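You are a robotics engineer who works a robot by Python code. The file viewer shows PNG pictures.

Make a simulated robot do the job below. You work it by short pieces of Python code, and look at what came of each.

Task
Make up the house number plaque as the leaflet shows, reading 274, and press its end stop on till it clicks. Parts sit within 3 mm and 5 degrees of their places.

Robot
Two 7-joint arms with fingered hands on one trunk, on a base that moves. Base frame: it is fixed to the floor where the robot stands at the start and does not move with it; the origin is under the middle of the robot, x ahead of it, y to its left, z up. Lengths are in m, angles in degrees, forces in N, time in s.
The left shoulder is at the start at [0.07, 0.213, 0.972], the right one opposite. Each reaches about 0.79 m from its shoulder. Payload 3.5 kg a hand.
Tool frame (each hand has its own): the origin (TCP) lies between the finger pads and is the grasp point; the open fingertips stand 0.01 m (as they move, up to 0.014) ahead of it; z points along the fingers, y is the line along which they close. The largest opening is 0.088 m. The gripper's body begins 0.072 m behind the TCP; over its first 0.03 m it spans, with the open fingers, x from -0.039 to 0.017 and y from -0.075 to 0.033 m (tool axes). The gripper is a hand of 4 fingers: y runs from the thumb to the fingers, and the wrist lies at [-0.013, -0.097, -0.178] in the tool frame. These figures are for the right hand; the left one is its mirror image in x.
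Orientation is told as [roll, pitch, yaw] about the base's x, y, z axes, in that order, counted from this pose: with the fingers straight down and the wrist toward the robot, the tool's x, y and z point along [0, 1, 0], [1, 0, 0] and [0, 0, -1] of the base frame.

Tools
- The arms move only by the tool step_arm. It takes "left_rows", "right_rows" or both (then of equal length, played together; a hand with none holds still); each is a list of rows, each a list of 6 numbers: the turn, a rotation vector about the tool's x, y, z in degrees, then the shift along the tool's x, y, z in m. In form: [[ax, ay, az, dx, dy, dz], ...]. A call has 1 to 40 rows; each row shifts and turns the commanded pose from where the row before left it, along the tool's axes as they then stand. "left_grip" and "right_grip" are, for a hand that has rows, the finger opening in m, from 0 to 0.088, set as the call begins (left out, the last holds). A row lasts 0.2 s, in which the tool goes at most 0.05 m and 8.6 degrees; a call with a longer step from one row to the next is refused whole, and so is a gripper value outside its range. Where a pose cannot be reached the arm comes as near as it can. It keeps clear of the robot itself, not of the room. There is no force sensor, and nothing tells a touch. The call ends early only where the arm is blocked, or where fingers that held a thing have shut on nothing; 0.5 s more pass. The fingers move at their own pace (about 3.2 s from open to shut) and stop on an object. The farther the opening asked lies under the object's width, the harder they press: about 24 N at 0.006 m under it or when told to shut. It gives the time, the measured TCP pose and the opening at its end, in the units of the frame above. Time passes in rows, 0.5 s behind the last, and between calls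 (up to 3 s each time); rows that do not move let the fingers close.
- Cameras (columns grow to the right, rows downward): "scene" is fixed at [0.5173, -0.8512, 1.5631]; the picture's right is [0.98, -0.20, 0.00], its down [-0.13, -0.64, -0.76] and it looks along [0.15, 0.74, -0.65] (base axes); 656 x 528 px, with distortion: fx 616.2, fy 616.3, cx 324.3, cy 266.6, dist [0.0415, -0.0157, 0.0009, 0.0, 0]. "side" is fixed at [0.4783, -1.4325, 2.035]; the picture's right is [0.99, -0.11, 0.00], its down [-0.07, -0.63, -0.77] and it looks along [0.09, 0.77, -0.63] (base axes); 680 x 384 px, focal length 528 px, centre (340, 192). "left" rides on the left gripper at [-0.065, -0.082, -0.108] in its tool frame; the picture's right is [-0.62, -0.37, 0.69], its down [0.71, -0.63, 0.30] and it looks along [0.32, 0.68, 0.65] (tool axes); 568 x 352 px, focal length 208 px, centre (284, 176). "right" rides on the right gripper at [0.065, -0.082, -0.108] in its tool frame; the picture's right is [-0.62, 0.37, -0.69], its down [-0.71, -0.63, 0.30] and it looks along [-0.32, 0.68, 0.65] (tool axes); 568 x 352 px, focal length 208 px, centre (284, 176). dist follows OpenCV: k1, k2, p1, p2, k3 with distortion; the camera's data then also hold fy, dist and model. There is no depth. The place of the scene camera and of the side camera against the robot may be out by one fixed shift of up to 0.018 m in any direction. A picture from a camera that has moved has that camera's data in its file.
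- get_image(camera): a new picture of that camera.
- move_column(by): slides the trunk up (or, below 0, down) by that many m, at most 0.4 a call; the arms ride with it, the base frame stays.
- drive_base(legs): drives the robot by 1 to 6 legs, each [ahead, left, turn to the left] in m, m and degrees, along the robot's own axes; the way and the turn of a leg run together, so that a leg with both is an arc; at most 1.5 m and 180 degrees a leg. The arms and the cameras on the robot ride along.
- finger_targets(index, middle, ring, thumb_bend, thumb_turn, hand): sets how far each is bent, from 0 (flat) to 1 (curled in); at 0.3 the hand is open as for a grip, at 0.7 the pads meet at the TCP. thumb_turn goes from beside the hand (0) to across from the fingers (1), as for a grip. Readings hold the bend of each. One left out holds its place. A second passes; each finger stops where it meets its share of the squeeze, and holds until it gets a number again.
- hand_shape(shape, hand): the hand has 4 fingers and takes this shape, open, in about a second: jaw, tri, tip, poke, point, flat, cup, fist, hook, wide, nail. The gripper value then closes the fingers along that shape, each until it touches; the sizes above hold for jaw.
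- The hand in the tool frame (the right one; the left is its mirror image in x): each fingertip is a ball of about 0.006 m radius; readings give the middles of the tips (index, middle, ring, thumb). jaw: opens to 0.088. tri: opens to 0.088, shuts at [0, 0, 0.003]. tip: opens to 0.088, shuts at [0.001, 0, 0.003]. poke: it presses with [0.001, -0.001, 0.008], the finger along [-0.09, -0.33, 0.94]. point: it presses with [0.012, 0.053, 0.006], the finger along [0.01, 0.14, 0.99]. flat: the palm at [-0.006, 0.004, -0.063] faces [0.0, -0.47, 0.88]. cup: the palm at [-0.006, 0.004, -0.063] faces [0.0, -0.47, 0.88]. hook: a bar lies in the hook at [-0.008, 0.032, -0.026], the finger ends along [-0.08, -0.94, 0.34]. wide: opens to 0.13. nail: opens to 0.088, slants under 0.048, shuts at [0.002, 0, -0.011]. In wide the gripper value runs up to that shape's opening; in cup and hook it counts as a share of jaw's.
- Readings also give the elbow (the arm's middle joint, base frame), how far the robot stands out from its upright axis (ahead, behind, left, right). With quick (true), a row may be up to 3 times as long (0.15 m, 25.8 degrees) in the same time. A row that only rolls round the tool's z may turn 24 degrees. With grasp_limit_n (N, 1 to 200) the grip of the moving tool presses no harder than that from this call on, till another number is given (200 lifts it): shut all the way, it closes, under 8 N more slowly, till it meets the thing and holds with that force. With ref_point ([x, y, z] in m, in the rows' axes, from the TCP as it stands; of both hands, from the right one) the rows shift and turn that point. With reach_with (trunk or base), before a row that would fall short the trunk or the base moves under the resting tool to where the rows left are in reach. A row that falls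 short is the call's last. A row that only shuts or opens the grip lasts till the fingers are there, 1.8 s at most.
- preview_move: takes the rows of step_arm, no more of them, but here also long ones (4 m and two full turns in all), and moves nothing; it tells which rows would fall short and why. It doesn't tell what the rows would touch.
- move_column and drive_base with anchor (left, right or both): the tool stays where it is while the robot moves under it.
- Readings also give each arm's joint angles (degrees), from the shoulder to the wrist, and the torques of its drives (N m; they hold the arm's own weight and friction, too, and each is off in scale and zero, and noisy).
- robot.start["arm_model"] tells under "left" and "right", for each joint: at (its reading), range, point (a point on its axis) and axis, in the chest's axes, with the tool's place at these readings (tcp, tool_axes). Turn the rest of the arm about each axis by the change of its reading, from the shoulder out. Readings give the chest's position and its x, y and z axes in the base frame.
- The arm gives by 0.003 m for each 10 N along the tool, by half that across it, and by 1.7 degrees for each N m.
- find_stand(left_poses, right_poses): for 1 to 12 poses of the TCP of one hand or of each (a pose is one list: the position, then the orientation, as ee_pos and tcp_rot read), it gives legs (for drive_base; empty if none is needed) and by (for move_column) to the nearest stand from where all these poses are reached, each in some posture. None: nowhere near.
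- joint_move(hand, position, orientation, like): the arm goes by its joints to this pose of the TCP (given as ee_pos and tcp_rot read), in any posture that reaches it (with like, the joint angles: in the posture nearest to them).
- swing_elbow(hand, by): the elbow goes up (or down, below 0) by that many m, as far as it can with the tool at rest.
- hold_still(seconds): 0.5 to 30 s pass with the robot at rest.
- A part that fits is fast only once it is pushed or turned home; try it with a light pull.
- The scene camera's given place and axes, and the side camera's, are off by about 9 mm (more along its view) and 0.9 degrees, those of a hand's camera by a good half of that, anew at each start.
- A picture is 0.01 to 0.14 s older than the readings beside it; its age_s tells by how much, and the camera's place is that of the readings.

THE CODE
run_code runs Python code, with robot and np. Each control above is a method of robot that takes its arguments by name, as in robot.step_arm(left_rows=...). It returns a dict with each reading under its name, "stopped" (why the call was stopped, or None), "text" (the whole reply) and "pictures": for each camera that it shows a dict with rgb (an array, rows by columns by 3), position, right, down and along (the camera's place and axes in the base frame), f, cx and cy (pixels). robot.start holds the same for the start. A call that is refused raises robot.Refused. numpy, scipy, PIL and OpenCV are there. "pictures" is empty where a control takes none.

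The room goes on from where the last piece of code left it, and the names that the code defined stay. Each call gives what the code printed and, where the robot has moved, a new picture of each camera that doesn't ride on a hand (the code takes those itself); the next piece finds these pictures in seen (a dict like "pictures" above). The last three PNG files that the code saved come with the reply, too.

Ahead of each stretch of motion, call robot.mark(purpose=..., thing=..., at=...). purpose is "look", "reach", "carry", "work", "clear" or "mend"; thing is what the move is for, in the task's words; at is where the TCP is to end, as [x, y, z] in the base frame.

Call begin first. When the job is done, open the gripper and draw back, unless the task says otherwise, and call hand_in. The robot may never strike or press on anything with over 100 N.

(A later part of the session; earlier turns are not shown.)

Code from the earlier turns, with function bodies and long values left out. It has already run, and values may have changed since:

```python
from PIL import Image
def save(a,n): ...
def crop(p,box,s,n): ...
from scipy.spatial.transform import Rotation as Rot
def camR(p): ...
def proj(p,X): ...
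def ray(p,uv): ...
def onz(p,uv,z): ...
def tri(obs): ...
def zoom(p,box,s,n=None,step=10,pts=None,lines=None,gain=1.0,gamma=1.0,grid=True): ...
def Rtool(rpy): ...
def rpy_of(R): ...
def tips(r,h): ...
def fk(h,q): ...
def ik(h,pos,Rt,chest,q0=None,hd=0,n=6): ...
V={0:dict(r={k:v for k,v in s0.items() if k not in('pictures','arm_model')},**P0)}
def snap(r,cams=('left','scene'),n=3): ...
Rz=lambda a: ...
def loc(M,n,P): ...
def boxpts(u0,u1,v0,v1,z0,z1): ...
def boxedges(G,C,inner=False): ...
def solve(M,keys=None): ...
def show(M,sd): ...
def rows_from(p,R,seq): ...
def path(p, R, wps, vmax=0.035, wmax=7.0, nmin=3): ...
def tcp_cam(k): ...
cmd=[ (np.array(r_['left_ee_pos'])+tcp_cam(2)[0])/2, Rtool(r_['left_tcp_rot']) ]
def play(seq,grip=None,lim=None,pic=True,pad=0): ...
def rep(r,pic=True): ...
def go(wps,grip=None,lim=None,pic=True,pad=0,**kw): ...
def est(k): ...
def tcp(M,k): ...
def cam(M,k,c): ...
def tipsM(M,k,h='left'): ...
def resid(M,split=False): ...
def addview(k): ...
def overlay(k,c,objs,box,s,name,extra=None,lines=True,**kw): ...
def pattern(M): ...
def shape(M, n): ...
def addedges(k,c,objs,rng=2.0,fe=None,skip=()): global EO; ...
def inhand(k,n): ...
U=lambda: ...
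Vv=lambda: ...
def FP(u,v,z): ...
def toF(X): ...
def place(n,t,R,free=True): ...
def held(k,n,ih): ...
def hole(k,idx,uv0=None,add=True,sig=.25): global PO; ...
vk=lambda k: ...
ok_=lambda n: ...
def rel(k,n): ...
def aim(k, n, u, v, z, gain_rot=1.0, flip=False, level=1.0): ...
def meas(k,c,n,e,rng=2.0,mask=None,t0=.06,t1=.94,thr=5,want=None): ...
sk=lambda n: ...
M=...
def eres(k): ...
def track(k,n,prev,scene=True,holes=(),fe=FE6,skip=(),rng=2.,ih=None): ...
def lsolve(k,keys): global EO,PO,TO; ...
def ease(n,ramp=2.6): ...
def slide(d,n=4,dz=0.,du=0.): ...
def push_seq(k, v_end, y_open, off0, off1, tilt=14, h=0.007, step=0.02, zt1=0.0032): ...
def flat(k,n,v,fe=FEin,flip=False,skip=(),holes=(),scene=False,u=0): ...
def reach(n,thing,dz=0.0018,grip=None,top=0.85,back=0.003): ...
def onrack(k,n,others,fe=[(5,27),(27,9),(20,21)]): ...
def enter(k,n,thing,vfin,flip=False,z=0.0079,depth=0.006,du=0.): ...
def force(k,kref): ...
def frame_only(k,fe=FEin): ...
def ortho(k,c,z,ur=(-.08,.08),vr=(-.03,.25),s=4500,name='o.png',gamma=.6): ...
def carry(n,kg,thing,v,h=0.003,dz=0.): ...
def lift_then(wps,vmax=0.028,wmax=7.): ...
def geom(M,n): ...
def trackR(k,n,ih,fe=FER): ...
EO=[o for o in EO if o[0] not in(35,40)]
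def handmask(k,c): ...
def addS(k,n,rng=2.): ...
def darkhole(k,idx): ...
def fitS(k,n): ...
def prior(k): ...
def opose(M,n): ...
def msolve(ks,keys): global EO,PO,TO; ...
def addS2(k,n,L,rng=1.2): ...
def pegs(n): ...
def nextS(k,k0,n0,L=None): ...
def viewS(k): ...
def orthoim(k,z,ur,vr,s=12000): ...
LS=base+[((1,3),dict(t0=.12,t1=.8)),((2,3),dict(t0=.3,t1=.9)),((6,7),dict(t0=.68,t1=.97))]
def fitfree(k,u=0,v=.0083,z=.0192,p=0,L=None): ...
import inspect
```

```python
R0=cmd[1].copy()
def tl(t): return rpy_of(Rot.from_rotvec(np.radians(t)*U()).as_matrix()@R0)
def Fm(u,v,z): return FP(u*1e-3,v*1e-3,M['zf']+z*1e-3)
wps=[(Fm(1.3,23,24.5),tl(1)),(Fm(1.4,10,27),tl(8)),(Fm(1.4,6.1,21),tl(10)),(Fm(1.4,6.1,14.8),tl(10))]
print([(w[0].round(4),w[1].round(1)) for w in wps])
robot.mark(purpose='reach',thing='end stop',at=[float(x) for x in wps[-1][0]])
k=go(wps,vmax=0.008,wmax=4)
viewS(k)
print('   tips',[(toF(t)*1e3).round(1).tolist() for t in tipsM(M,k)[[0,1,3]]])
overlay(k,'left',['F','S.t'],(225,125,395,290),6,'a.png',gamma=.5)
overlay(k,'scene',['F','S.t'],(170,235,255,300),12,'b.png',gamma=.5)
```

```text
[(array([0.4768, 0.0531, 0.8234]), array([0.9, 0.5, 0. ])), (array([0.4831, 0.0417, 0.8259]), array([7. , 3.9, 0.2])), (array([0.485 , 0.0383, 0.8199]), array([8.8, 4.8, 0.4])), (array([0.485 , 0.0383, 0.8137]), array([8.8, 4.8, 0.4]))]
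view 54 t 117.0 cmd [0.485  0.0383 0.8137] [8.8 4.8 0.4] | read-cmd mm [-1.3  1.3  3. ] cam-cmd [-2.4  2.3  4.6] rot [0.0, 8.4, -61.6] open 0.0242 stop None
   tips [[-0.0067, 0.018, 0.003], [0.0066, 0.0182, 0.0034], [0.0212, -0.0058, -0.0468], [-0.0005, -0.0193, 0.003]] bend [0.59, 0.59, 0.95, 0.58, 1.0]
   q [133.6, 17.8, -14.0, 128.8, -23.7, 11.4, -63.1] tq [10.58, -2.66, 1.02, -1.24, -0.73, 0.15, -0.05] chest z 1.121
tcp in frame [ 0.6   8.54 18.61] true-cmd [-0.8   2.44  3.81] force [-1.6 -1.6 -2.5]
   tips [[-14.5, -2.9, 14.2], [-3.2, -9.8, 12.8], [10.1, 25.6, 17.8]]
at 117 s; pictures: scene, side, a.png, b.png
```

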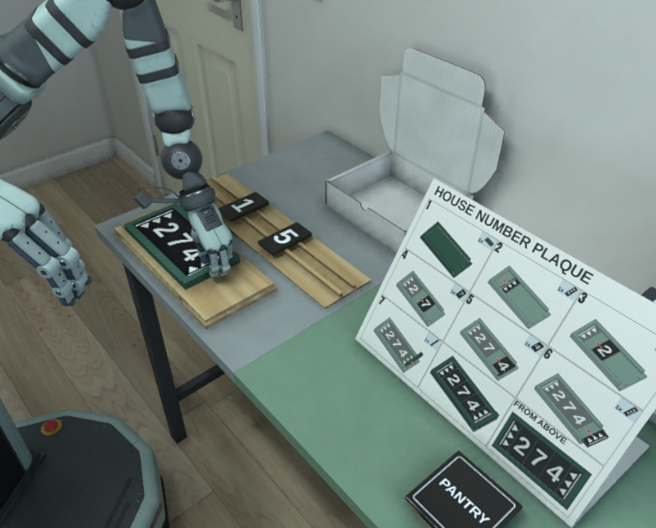

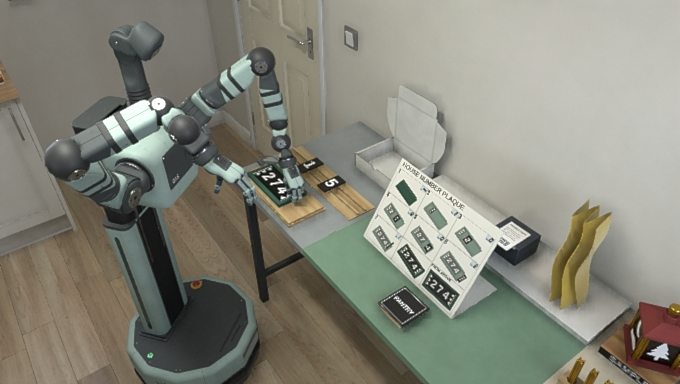

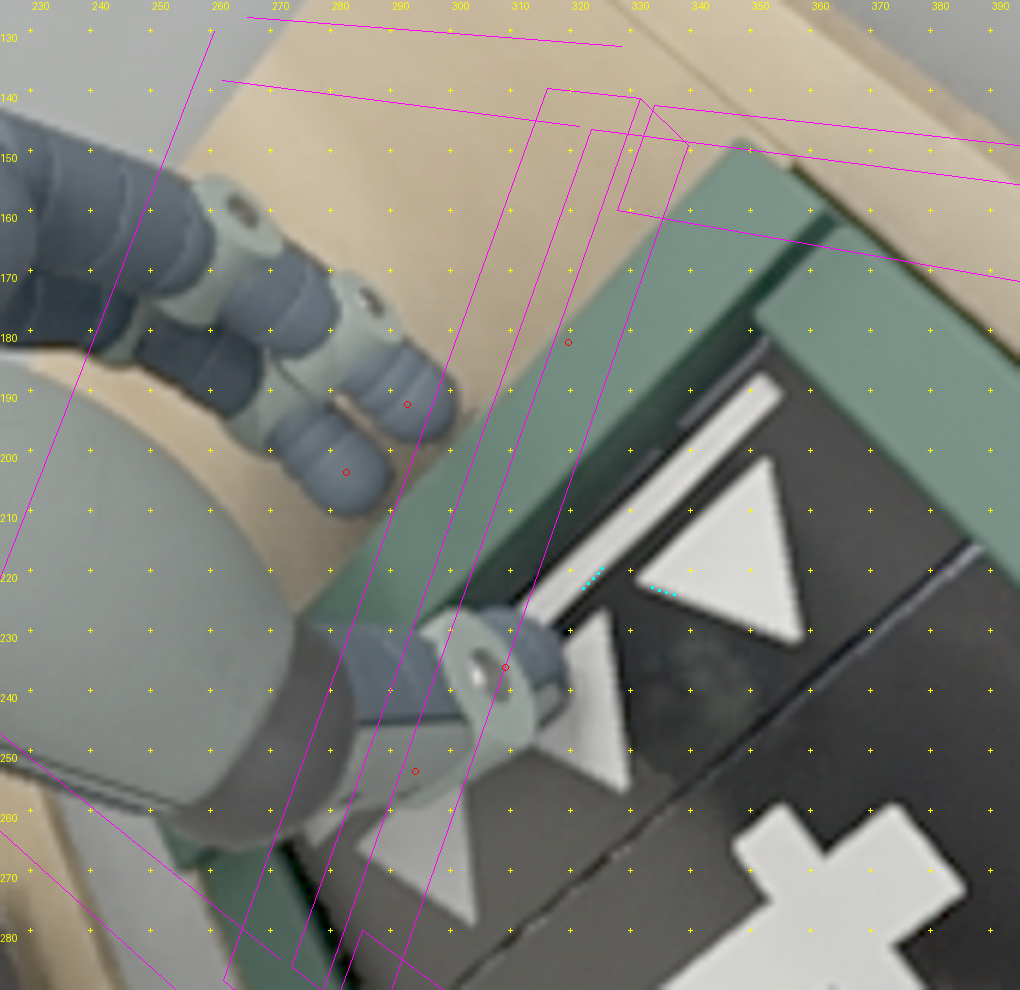

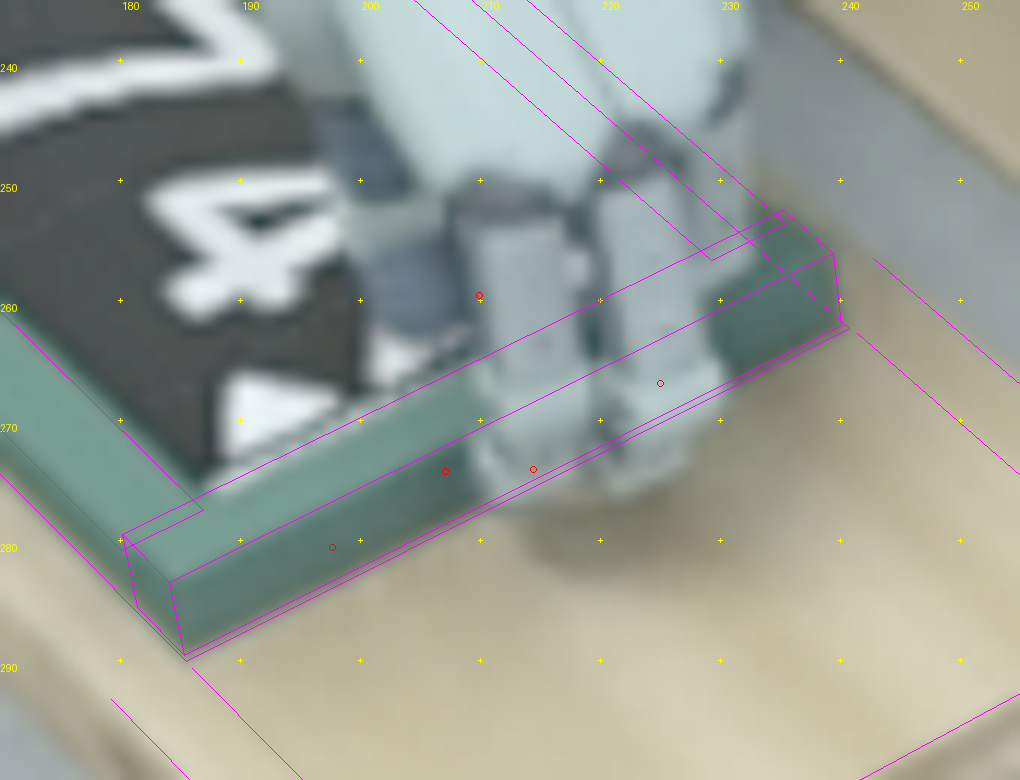

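```python
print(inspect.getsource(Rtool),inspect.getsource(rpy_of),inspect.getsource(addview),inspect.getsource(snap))
Rprev=R0.copy()
R0=np.array([[0,1,0],[1,0,0],[0,0,-1.]])
print(rpy_of(cmd[1]),rpy_of(Rprev))
print(V[54].keys(),V[54].get('est'))
```

```text
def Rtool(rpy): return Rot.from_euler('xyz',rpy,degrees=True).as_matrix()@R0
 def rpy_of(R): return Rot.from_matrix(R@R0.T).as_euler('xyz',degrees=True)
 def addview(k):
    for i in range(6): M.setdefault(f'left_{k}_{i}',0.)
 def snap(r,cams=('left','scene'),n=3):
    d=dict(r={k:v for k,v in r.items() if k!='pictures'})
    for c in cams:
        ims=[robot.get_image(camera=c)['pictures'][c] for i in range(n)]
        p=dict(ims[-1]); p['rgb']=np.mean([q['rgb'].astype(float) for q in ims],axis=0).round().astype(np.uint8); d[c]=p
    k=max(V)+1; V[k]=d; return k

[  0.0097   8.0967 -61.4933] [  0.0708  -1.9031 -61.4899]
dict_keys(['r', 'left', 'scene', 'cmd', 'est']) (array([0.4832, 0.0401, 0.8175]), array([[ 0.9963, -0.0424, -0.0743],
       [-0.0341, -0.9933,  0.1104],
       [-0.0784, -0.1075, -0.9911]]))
at 117 s; pictures: none, as the robot has not moved
```

```python
k=54
del V[54]['est']
EO[:]=[o for o in EO if o[0]!=54]
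for i in range(6): M[f'left_54_{i}']=0.
viewS(k)
print('   tips',[(toF(t)*1e3).round(1).tolist() for t in tipsM(M,k)[[0,1,3]]])
overlay(k,'left',['F','S.t'],(225,125,395,290),6,'a.png',gamma=.5)
```

```text
tcp in frame [ 0.59  8.23 18.02] true-cmd [-0.81  2.13  3.22] force [-1.6 -1.6 -2.5]
   tips [[-6.2, -9.1, 12.5], [7.1, -9.3, 12.0], [0.2, 27.8, 17.8]]
at 117 s; pictures: a.png
```

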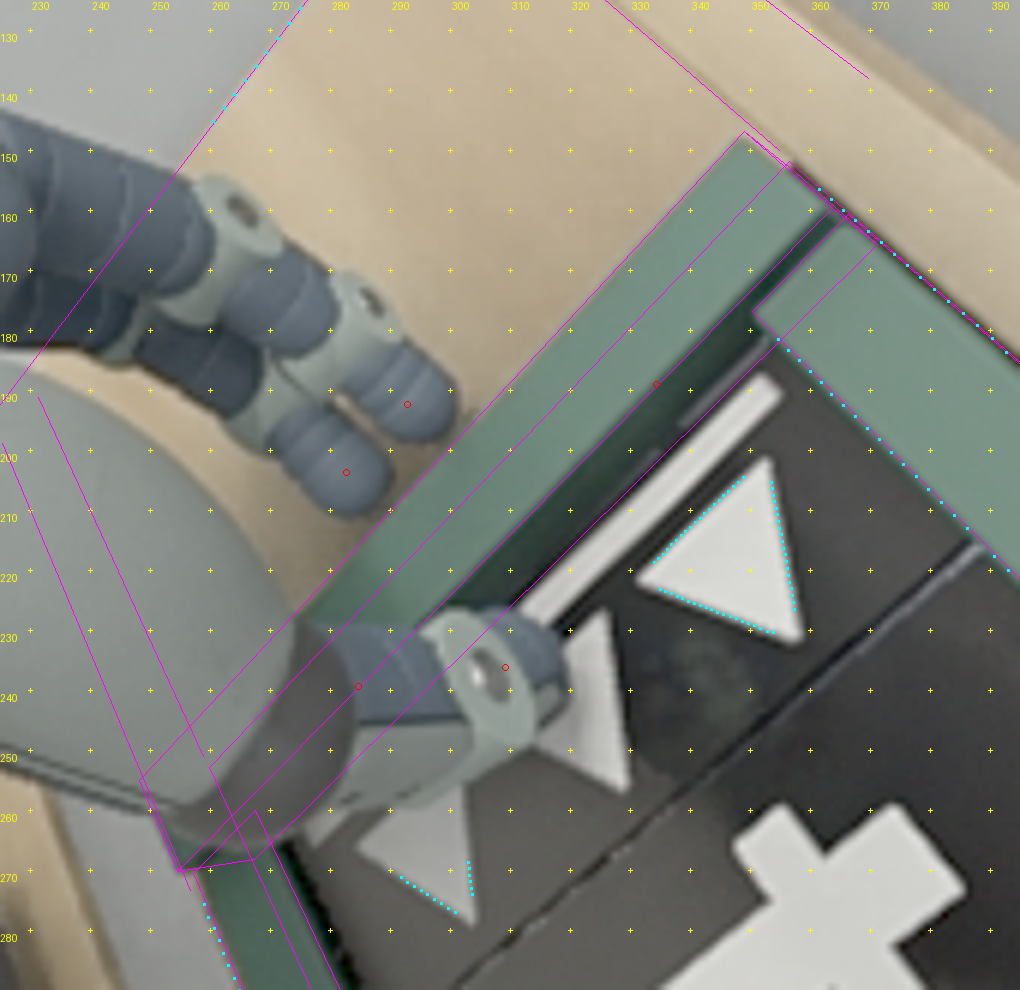

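```python
p=Fm(1.4,6.1,13.2)
robot.mark(purpose='work',thing='end stop',at=[float(x) for x in p])
k=play([(p,cmd[1])],grip=0.0,lim=10,pad=2)
viewS(k); print(force(k,[54]))
print('   tips',[(toF(t)*1e3).round(1).tolist() for t in tipsM(M,k)[[0,1,3]]])
overlay(k,'left',['F','S.t'],(225,125,395,290),6,'a.png',gamma=.5)
```

```text
view 55 t 118.2 cmd [0.485  0.0383 0.8121] [  0.    8.1 -61.5] | read-cmd mm [-1.3  0.5  2.5] cam-cmd [-1.2  0.1  3.1] rot [0.0, 8.4, -61.6] open 0.0107 stop None
   tips [[-0.0081, 0.0112, 0.0027], [0.0068, 0.0113, 0.0031], [0.0205, -0.0055, -0.0488], [0.0, -0.0111, 0.0014]] bend [0.65, 0.66, 0.97, 0.65, 1.0]
   q [133.2, 17.8, -13.8, 128.6, -23.7, 11.8, -63.2] tq [10.52, -2.58, 0.33, -0.52, -0.39, -0.05, -0.03] chest z 1.121
tcp in frame [ 0.16  7.41 15.94] true-cmd [-1.24  1.31  2.74] force [-1.3 -4.1 -4.4]
[ 0.3 -2.6 -1.9]
   tips [[-8.0, -3.2, 11.7], [6.9, -3.4, 11.2], [0.2, 18.6, 16.2]]
at 118 s; pictures: scene, side, a.png
```

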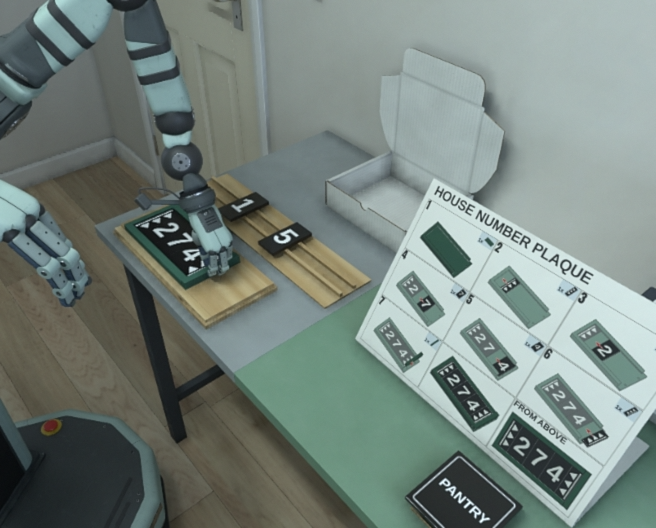

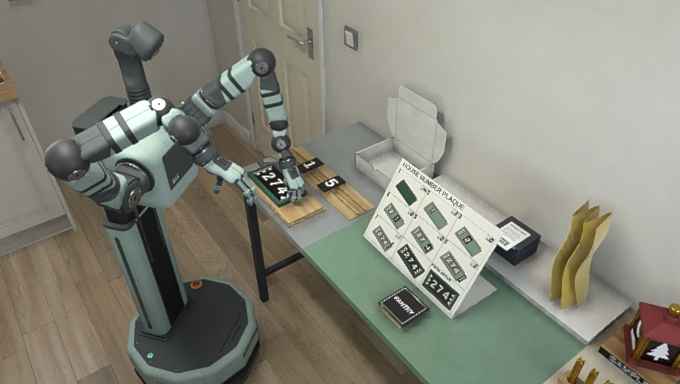

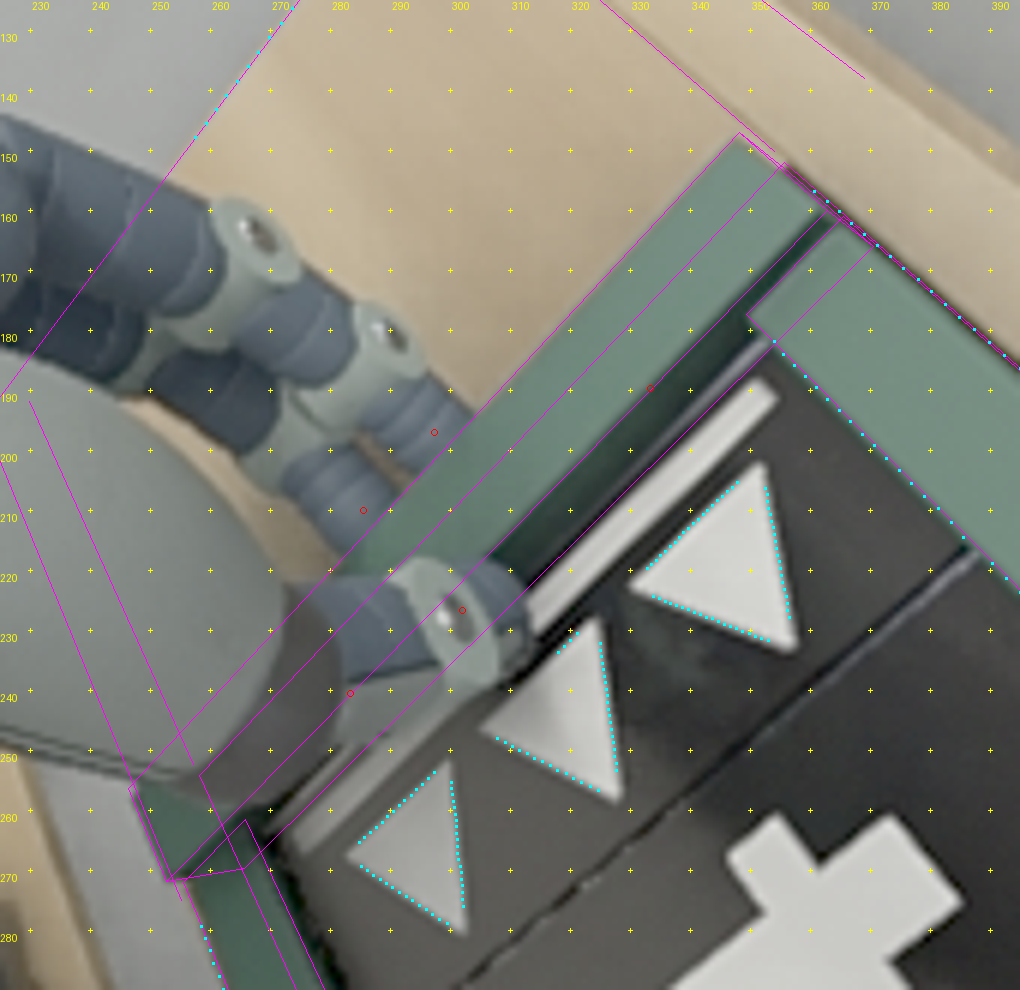

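```python
p=Fm(1.4,6.1,16.4)
robot.mark(purpose='work',thing='end stop',at=[float(x) for x in p])
k=play([(Fm(1.4,6.1,14.8),cmd[1]),(p,cmd[1])])
viewS(k); print(force(k,[55]))
print('   tips',[(toF(t)*1e3).round(1).tolist() for t in tipsM(M,k)[[0,1,3]]])
overlay(k,'left',['F','S.t'],(225,125,395,290),6,'a.png',gamma=.5)
a=zoom(V[55]['scene'],(160,240,250,300),8,None,gamma=.6);b=zoom(V[k]['scene'],(160,240,250,300),8,None,gamma=.6)
Image.fromarray(np.vstack([np.array(a),np.array(b)])).save('b.png')
```

```text
view 56 t 119.3 cmd [0.485  0.0383 0.8153] [  0.    8.1 -61.5] | read-cmd mm [-0.8 -0.1  1.4] cam-cmd [-1.7  0.2  4. ] rot [0.0, 8.3, -61.6] open 0.0084 stop None
   tips [[-0.0078, 0.011, 0.0037], [0.0068, 0.0113, 0.0031], [0.0207, -0.0034, -0.0553], [0.0, -0.0111, 0.0014]] bend [0.65, 0.65, 1.0, 0.66, 1.0]
   q [133.8, 17.7, -13.9, 129.1, -23.6, 11.6, -63.0] tq [10.61, -3.52, 0.87, -1.16, -0.65, 0.03, 0.0] chest z 1.1211
tcp in frame [-0.49  7.89 19.09] true-cmd [-1.89  1.79  2.69] force [-1.3 -2.4 -3.4]
[-0.   1.8  1. ]
   tips [[-8.4, -2.4, 13.8], [6.2, -2.9, 14.4], [-0.4, 19.1, 19.3]]
at 119 s; pictures: scene, side, a.png, b.png
```

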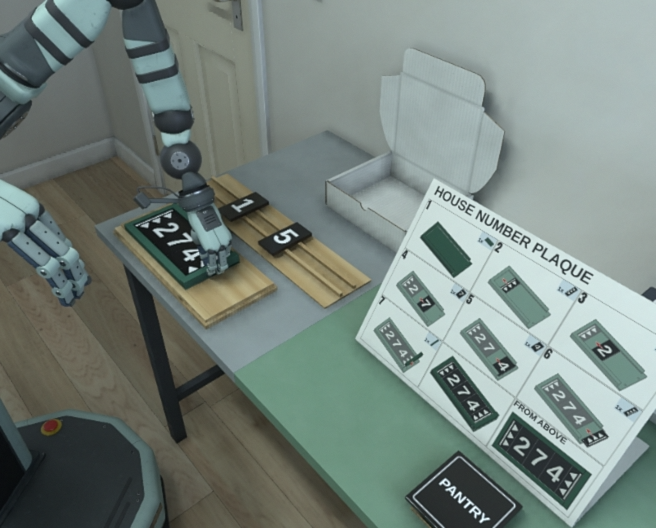

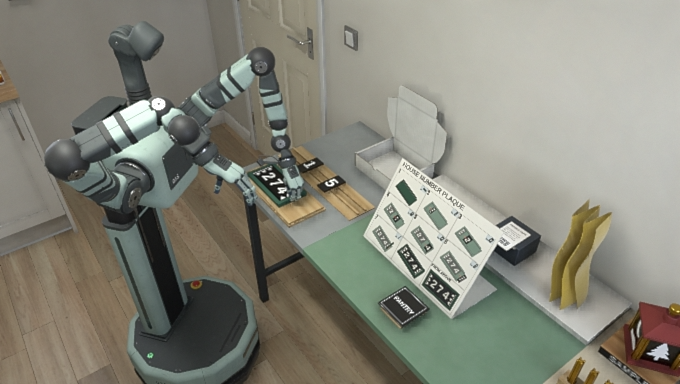

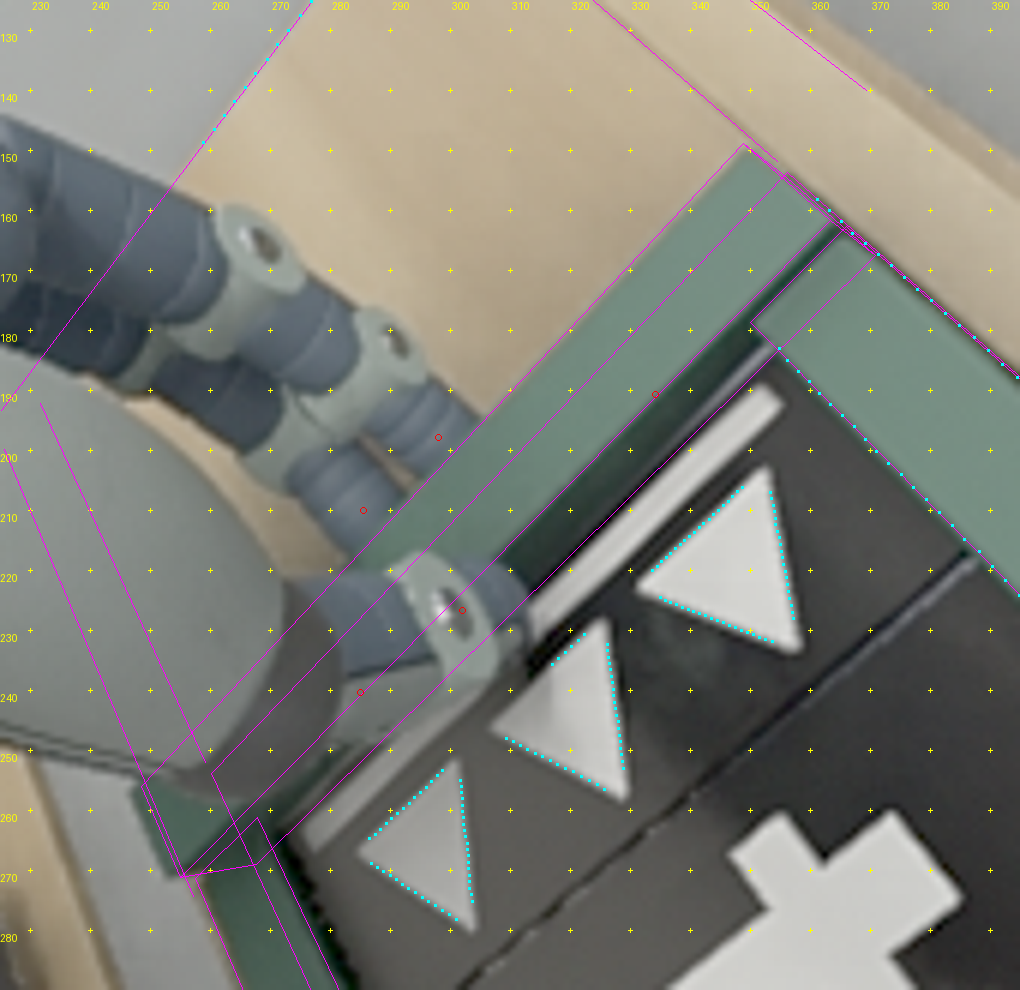

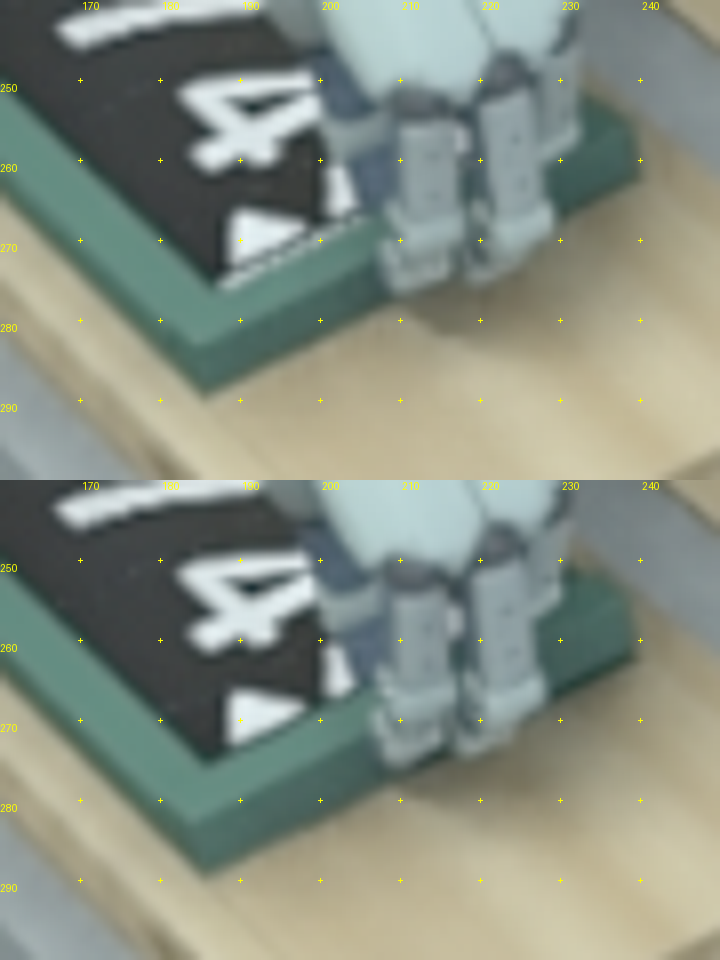

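```python
ims=[np.array(zoom(V[k]['left'],(325,130,385,200),9,None,gamma=.5)) for k in (52,54,55,56)]
Image.fromarray(np.vstack([np.hstack(ims[:2]),np.hstack(ims[2:])])).save('a.png')
ims=[np.array(zoom(V[k]['left'],(235,240,295,290),9,None,gamma=.5)) for k in (52,54,55,56)]
Image.fromarray(np.vstack([np.hstack(ims[:2]),np.hstack(ims[2:])])).save('b.png')
ims=[np.array(zoom(V[k]['scene'],(170,240,250,295),8,None,gamma=.5)) for k in (51,52,53,54,55,56)]
Image.fromarray(np.vstack([np.hstack(ims[:2]),np.hstack(ims[2:4]),np.hstack(ims[4:])])).save('c.png')
```

```text
at 119 s; pictures: a.png, b.png, c.png
```

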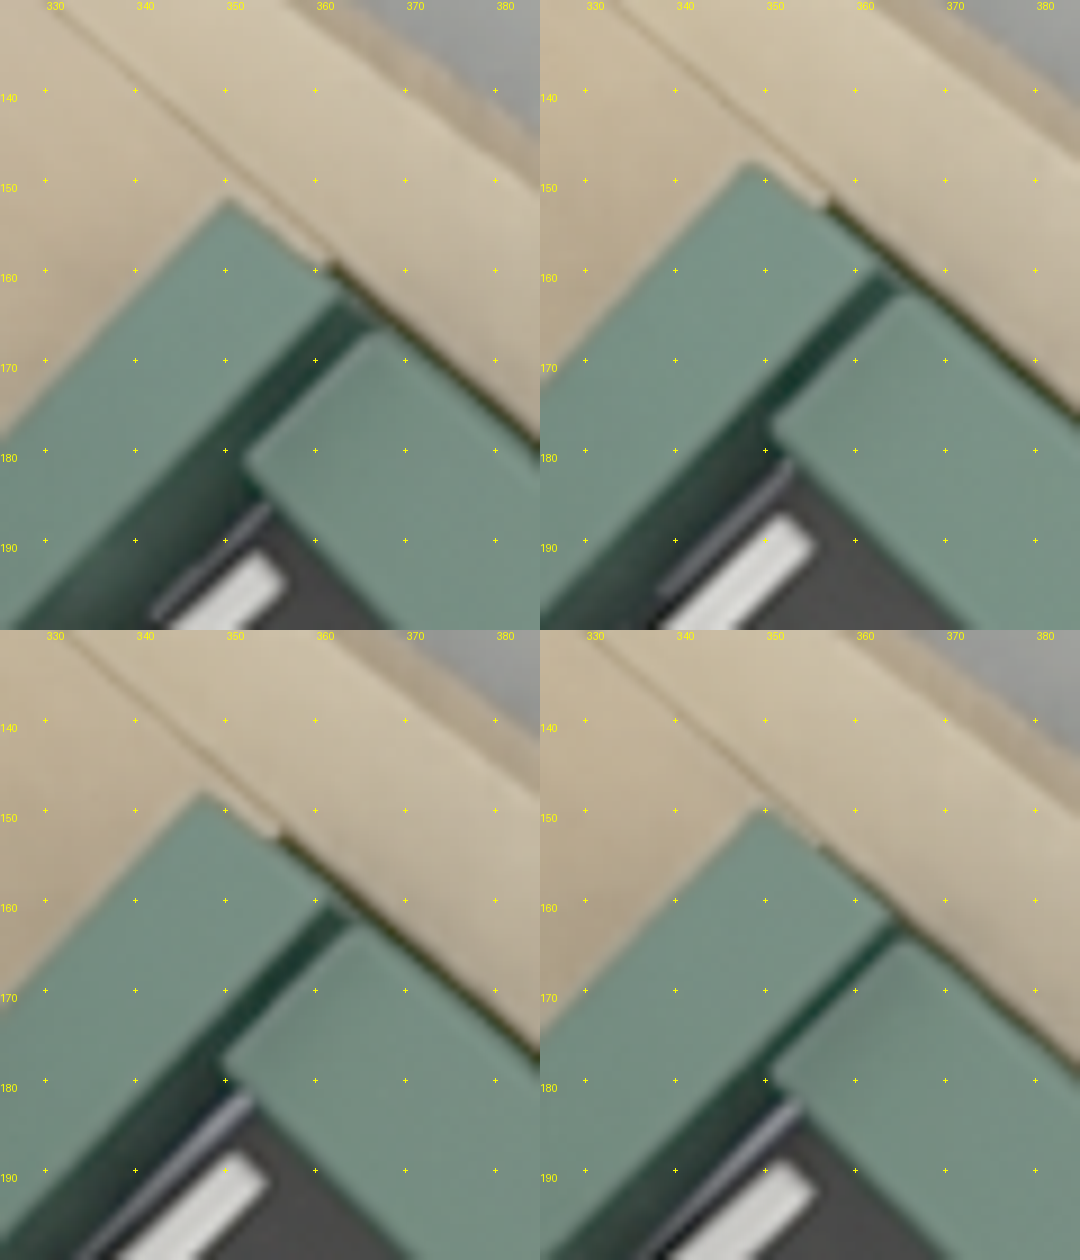

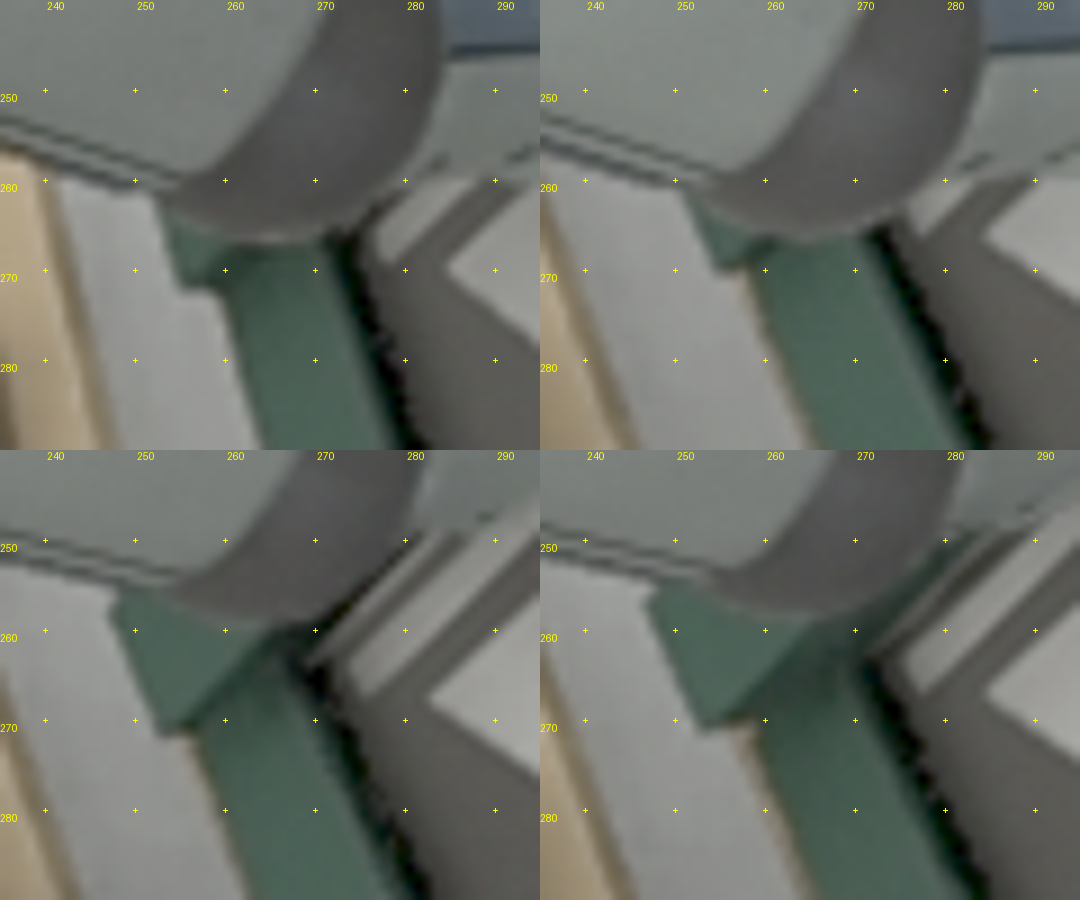

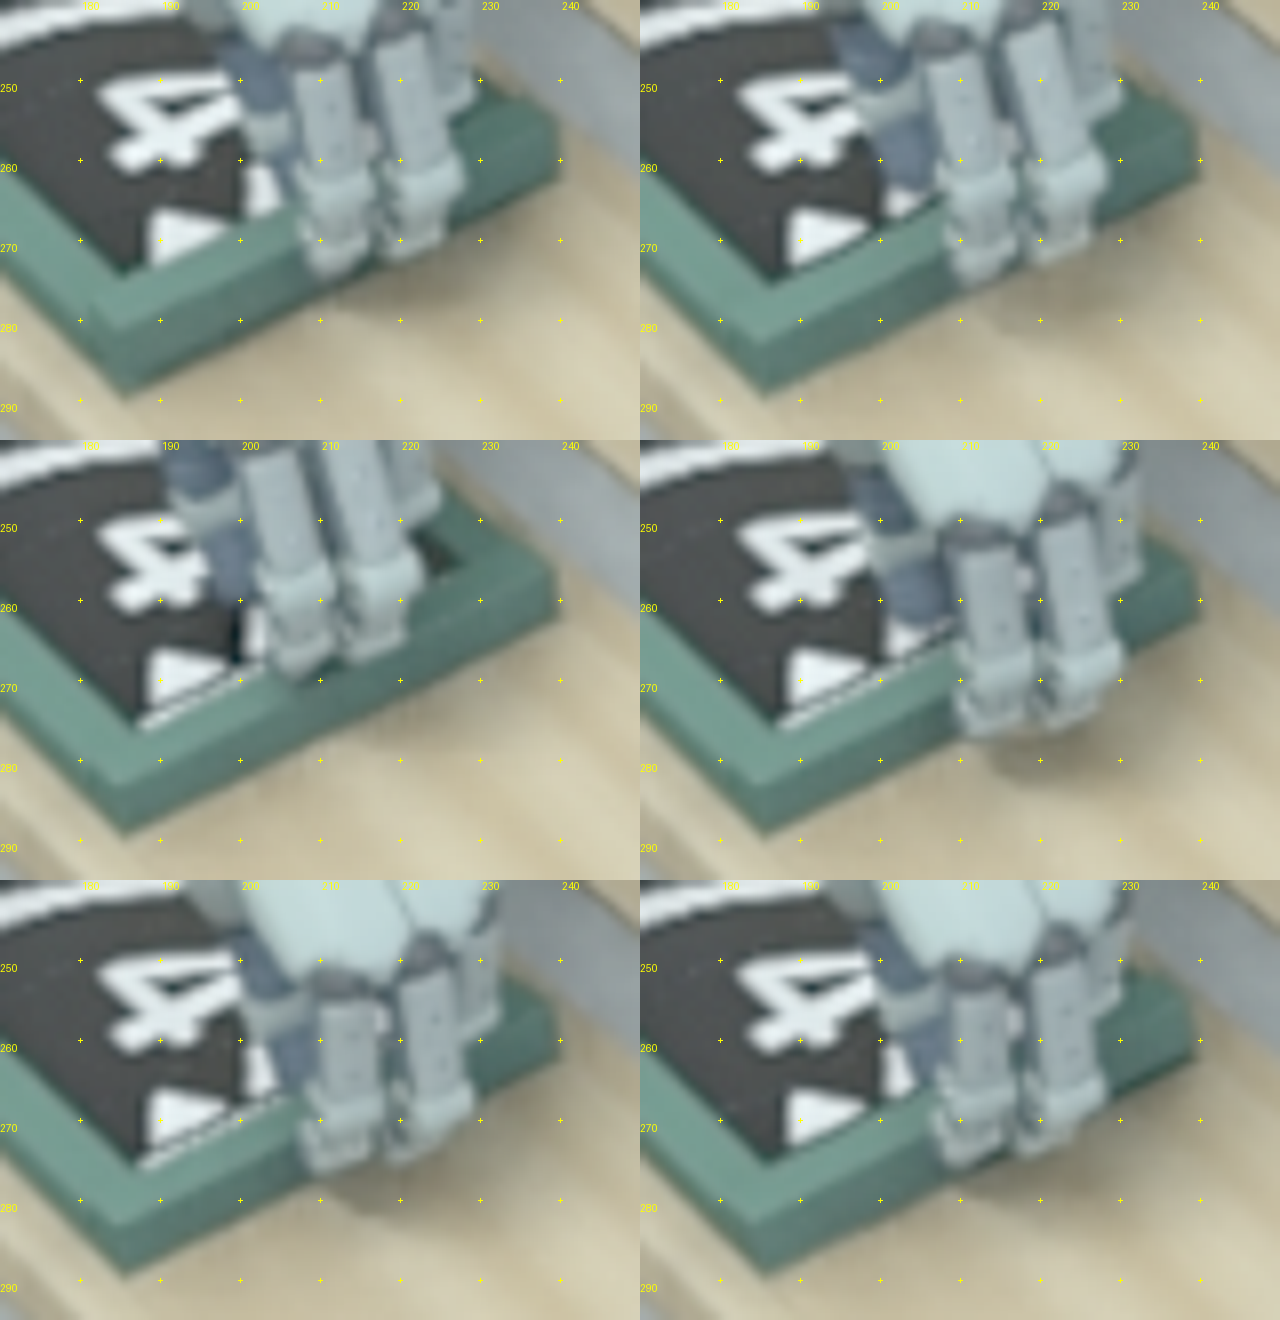

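```python
print(LS)
G=geom(M,'S.t'); print([(i,(toF(g)*1e3).round(1).tolist()) for i,g in enumerate(G[:8])])
```

```text
[((1, 5), {}), ((3, 7), {'t1': 0.45}), ((3, 7), {'t0': 0.8, 't1': 0.97}), ((5, 7), {'t0': 0.3, 't1': 0.9}), ((1, 3), {'t0': 0.12, 't1': 0.8}), ((2, 3), {'t0': 0.3, 't1': 0.9}), ((6, 7), {'t0': 0.68, 't1': 0.97})]
[(0, [-59.8, 1.4, 0.0]), (1, [-59.8, 1.4, 14.9]), (2, [-59.8, 15.4, 0.0]), (3, [-59.8, 15.4, 14.9]), (4, [59.8, 1.4, 0.0]), (5, [59.8, 1.4, 14.9]), (6, [59.8, 15.4, 0.0]), (7, [59.8, 15.4, 14.9])]
at 119 s; pictures: none, as the robot has not moved
```

```python
L2=[((1,5),{'t1':.5}),((3,7),{'t1':.42}),((3,7),{'t0':.8,'t1':.97}),((5,7),{'t0':.15,'t1':.9}),((1,3),{'t0':.1,'t1':.6})]
def fit2(k,u=0,v=8.4,z=14.9,r=0,p=0,L=L2):
    n=f'S.{k}';place(n,Fm(u,v,z),Rz(M['F_a'])@Rot.from_euler('xy',[r,p],degrees=True).as_matrix())
    for it in range(4): addS2(k,n,L,rng=1.6 if it==0 else 1.1);lsolve(k,ok_(n))
    rel(k,n);pegs(n);eres(k);return n
fit2(54);fit2(55);n=fit2(56,v=8.8,z=17.5,r=-2,p=-1.5)
overlay(56,'left',['F',n],(225,125,395,290),6,'a.png',gamma=.5)
overlay(56,'scene',['F',n],(170,235,255,300),12,'b.png')
```

```text
S.54 top centre in frame mm [ 0.21  8.4  14.97] rpy [2.47 0.1  0.47] | in hand [-0.39  0.27  3.05] | true-cmd [-1.73  1.47  3.22] [-0.03  0.18  0.  ]
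  tips [[-6.2, -9.1, 12.5], [7.1, -9.3, 12.0], [0.2, 27.8, 17.8]]
peg tips [[-29.74, 9.01, -4.86], [30.06, 9.5, -4.97]]
[('l', 'F', (5, 27), 0.21), ('l', 'F', (16, 17), -0.27), ('l', 'F', (20, 21), -0.09), ('l', 'F', (3, 28), 0.18), ('l', 'B.f', (9, 10), 0.05), ('l', 'B.f', (10, 8), 0.2), ('l', 'B.f', (14, 15), 0.12), ('l', 'B.f', (15, 16), 0.08), ('l', 'B.f', (16, 14), -0.03), ('l', 'S.54', (1, 5), -0.11), ('l', 'S.54', (3, 7), 0.1), ('l', 'S.54', (1, 3), 0.0), ('s', 'S.54', (3, 7), -0.74), ('s', 'S.54', (1, 5), -0.04), ('s', 'S.54', (0, 4), 0.6)]
S.55 top centre in frame mm [ 0.15  8.35 15.06] rpy [ 2.27 -0.1   0.44] | in hand [-0.02 -0.81  1.01] | true-cmd [-1.71  0.55  2.74] [-0.03  0.17 -0.06]
  tips [[-8.0, -3.2, 11.7], [6.9, -3.4, 11.2], [0.2, 18.6, 16.2]]
peg tips [[-29.72, 8.91, -4.88], [30.08, 9.38, -4.78]]
[('l', 'F', (5, 27), 0.3), ('l', 'F', (16, 17), -0.25), ('l', 'F', (20, 21), -0.11), ('l', 'F', (3, 28), 0.21), ('l', 'B.f', (8, 9), 0.34), ('l', 'B.f', (9, 10), 0.08), ('l', 'B.f', (10, 8), 0.31), ('l', 'B.f', (11, 12), 0.02), ('l', 'B.f', (12, 13), 0.06), ('l', 'B.f', (13, 11), 0.17), ('l', 'B.f', (14, 15), 0.01), ('l', 'B.f', (15, 16), 0.17), ('l', 'B.f', (16, 14), 0.03), ('l', 'S.55', (1, 5), -0.14), ('l', 'S.55', (3, 7), 0.12), ('l', 'S.55', (3, 7), 0.01), ('l', 'S.55', (5, 7), 0.01), ('l', 'S.55', (1, 3), -0.0), ('s', 'S.55', (3, 7), -0.77), ('s', 'S.55', (1, 5), -0.06), ('s', 'S.55', (0, 4), 0.59)]
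S.56 top centre in frame mm [-0.33  8.95 16.79] rpy [ 0.02 -1.37 -0.06] | in hand [ 0.15 -0.71  2.43] | true-cmd [-2.52  0.65  2.69] [0.01 0.27 0.01]
  tips [[-8.4, -2.4, 13.8], [6.2, -2.9, 14.4], [-0.4, 19.1, 19.3]]
peg tips [[-29.75, 8.98, -3.82], [30.03, 8.92, -2.39]]
[('l', 'F', (16, 17), -0.03), ('l', 'F', (20, 21), 0.04), ('l', 'F', (3, 28), 0.07), ('l', 'B.f', (8, 9), 0.24), ('l', 'B.f', (9, 10), 0.22), ('l', 'B.f', (10, 8), 0.18), ('l', 'B.f', (11, 12), -0.04), ('l', 'B.f', (12, 13), 0.05), ('l', 'B.f', (13, 11), 0.08), ('l', 'B.f', (14, 15), 0.07), ('l', 'B.f', (15, 16), 0.01), ('l', 'B.f', (16, 14), 0.04), ('l', 'S.56', (1, 5), -0.14), ('l', 'S.56', (3, 7), 0.13), ('l', 'S.56', (3, 7), 0.04), ('l', 'S.56', (5, 7), -0.07), ('l', 'S.56', (1, 3), 0.05), ('s', 'S.56', (3, 7), -1.16), ('s', 'S.56', (1, 5), -0.17), ('s', 'S.56', (0, 4), 1.26)]
at 119 s; pictures: a.png, b.png
```

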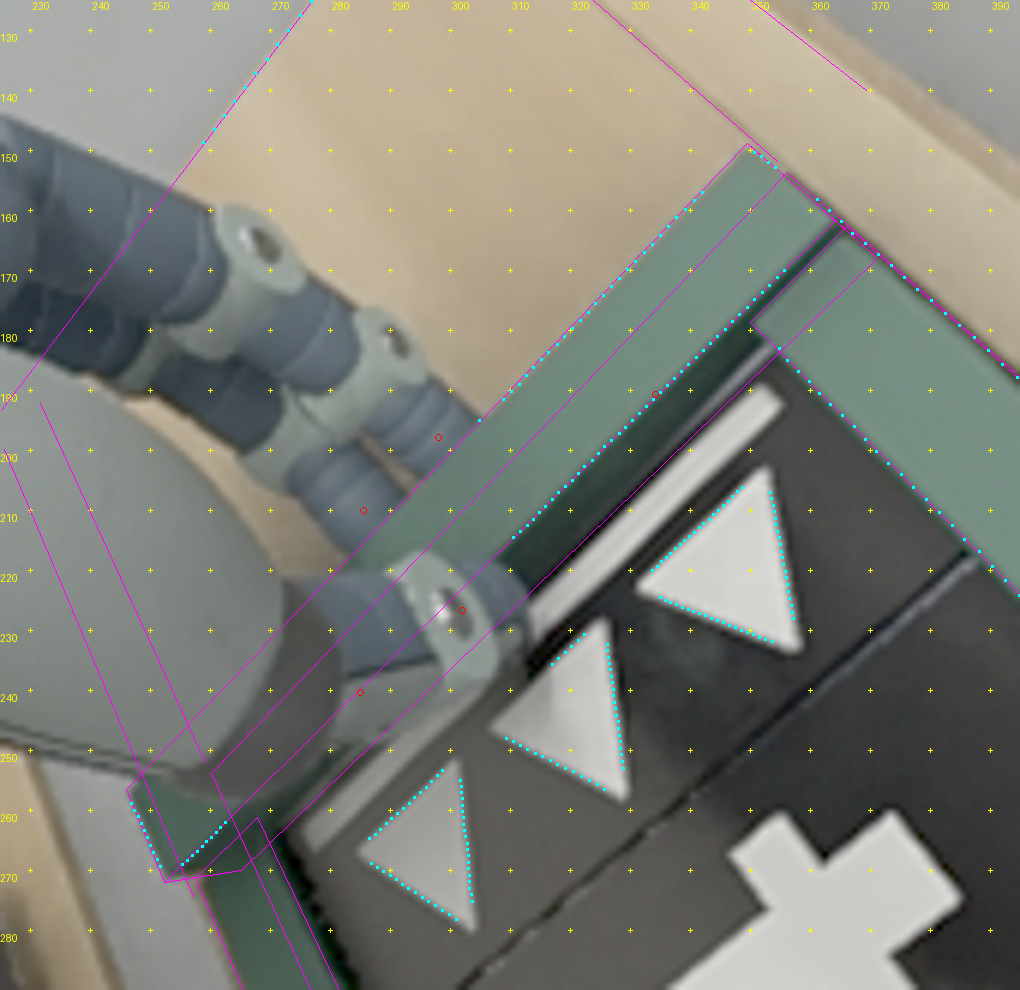

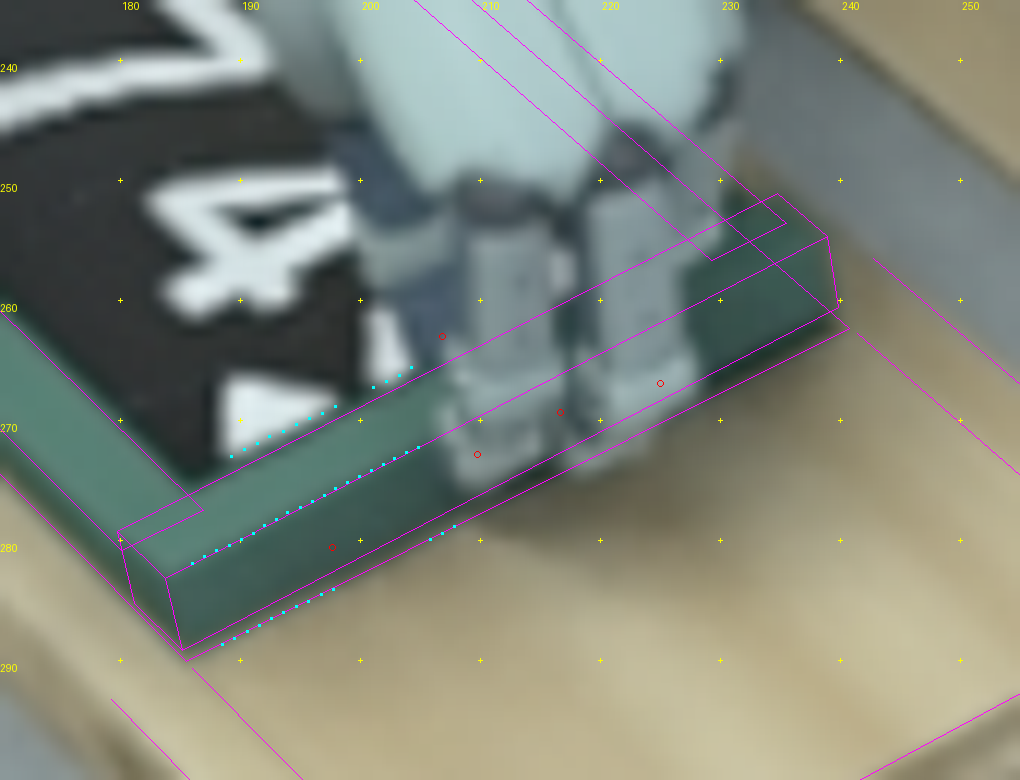

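```python
def Rt(t): return Rot.from_rotvec(np.radians(t)*U()).as_matrix()@Rprev
p=Fm(1.5,6.3,16.8)
robot.mark(purpose='mend',thing='end stop',at=[float(x) for x in p])
k=play([(cmd[0].copy(),cmd[1].copy()),(Fm(1.4,6.1,16.5),Rt(7.5)),(Fm(1.5,6.2,16.7),Rt(3)),(p,Rt(1))],grip=0.021)
viewS(k)
n=fit2(k,z=15.8)
overlay(k,'left',['F',n],(225,125,395,290),6,'a.png',gamma=.5)
ims=[np.array(zoom(V[j]['scene'],(170,240,250,295),8,None,gamma=.5)) for j in (52,54,56,k)]
Image.fromarray(np.vstack([np.hstack(ims[:2]),np.hstack(ims[2:4])])).save('c.png')
```

```text
view 57 t 121.4 cmd [0.485  0.0385 0.8157] [  0.1  -0.9 -61.5] | read-cmd mm [-0.5  0.9  1. ] cam-cmd [-1.9  2.1  2.4] rot [0.0, -0.6, -61.6] open 0.02 stop None
   tips [[-0.0083, 0.0171, 0.0047], [0.0068, 0.0175, 0.004], [0.0206, -0.0063, -0.0468], [-0.0003, -0.0162, 0.0027]] bend [0.59, 0.6, 0.95, 0.6, 1.0]
   q [132.6, 27.1, -16.9, 130.9, -31.8, 15.5, -76.0] tq [10.75, -3.85, 1.13, -0.14, -0.95, -0.02, -0.04] chest z 1.121
tcp in frame [ 0.9   8.34 19.32] true-cmd [-0.6   2.04  2.52] force [-0.2 -3.4 -4.8]
S.57 top centre in frame mm [-0.4  10.01 18.29] rpy [ 1.55 -3.86  2.37] | in hand [-1.32 -1.66  1.01] | true-cmd [-1.51  1.5   2.52] [ 0.01  0.27 -0.04]
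  tips [[-7.5, -8.8, 14.8], [7.6, -9.2, 15.5], [0.7, 24.5, 16.4]]
peg tips [[-28.89, 9.36, -3.57], [30.72, 11.83, 0.46]]
[('l', 'F', (5, 27), 0.13), ('l', 'F', (16, 17), -0.01), ('l', 'F', (20, 21), 0.01), ('l', 'F', (3, 28), 0.12), ('l', 'B.f', (9, 10), 0.04), ('l', 'B.f', (10, 8), 0.24), ('l', 'B.f', (12, 13), -0.07), ('l', 'B.f', (14, 15), 0.1), ('l', 'B.f', (15, 16), 0.01), ('l', 'B.f', (16, 14), 0.0), ('l', 'S.57', (1, 5), -0.14), ('l', 'S.57', (3, 7), 0.13), ('l', 'S.57', (1, 3), 0.0), ('s', 'S.57', (3, 7), -0.77), ('s', 'S.57', (1, 5), -0.22), ('s', 'S.57', (0, 4), 1.0)]
at 121 s; pictures: scene, side, a.png, c.png
```

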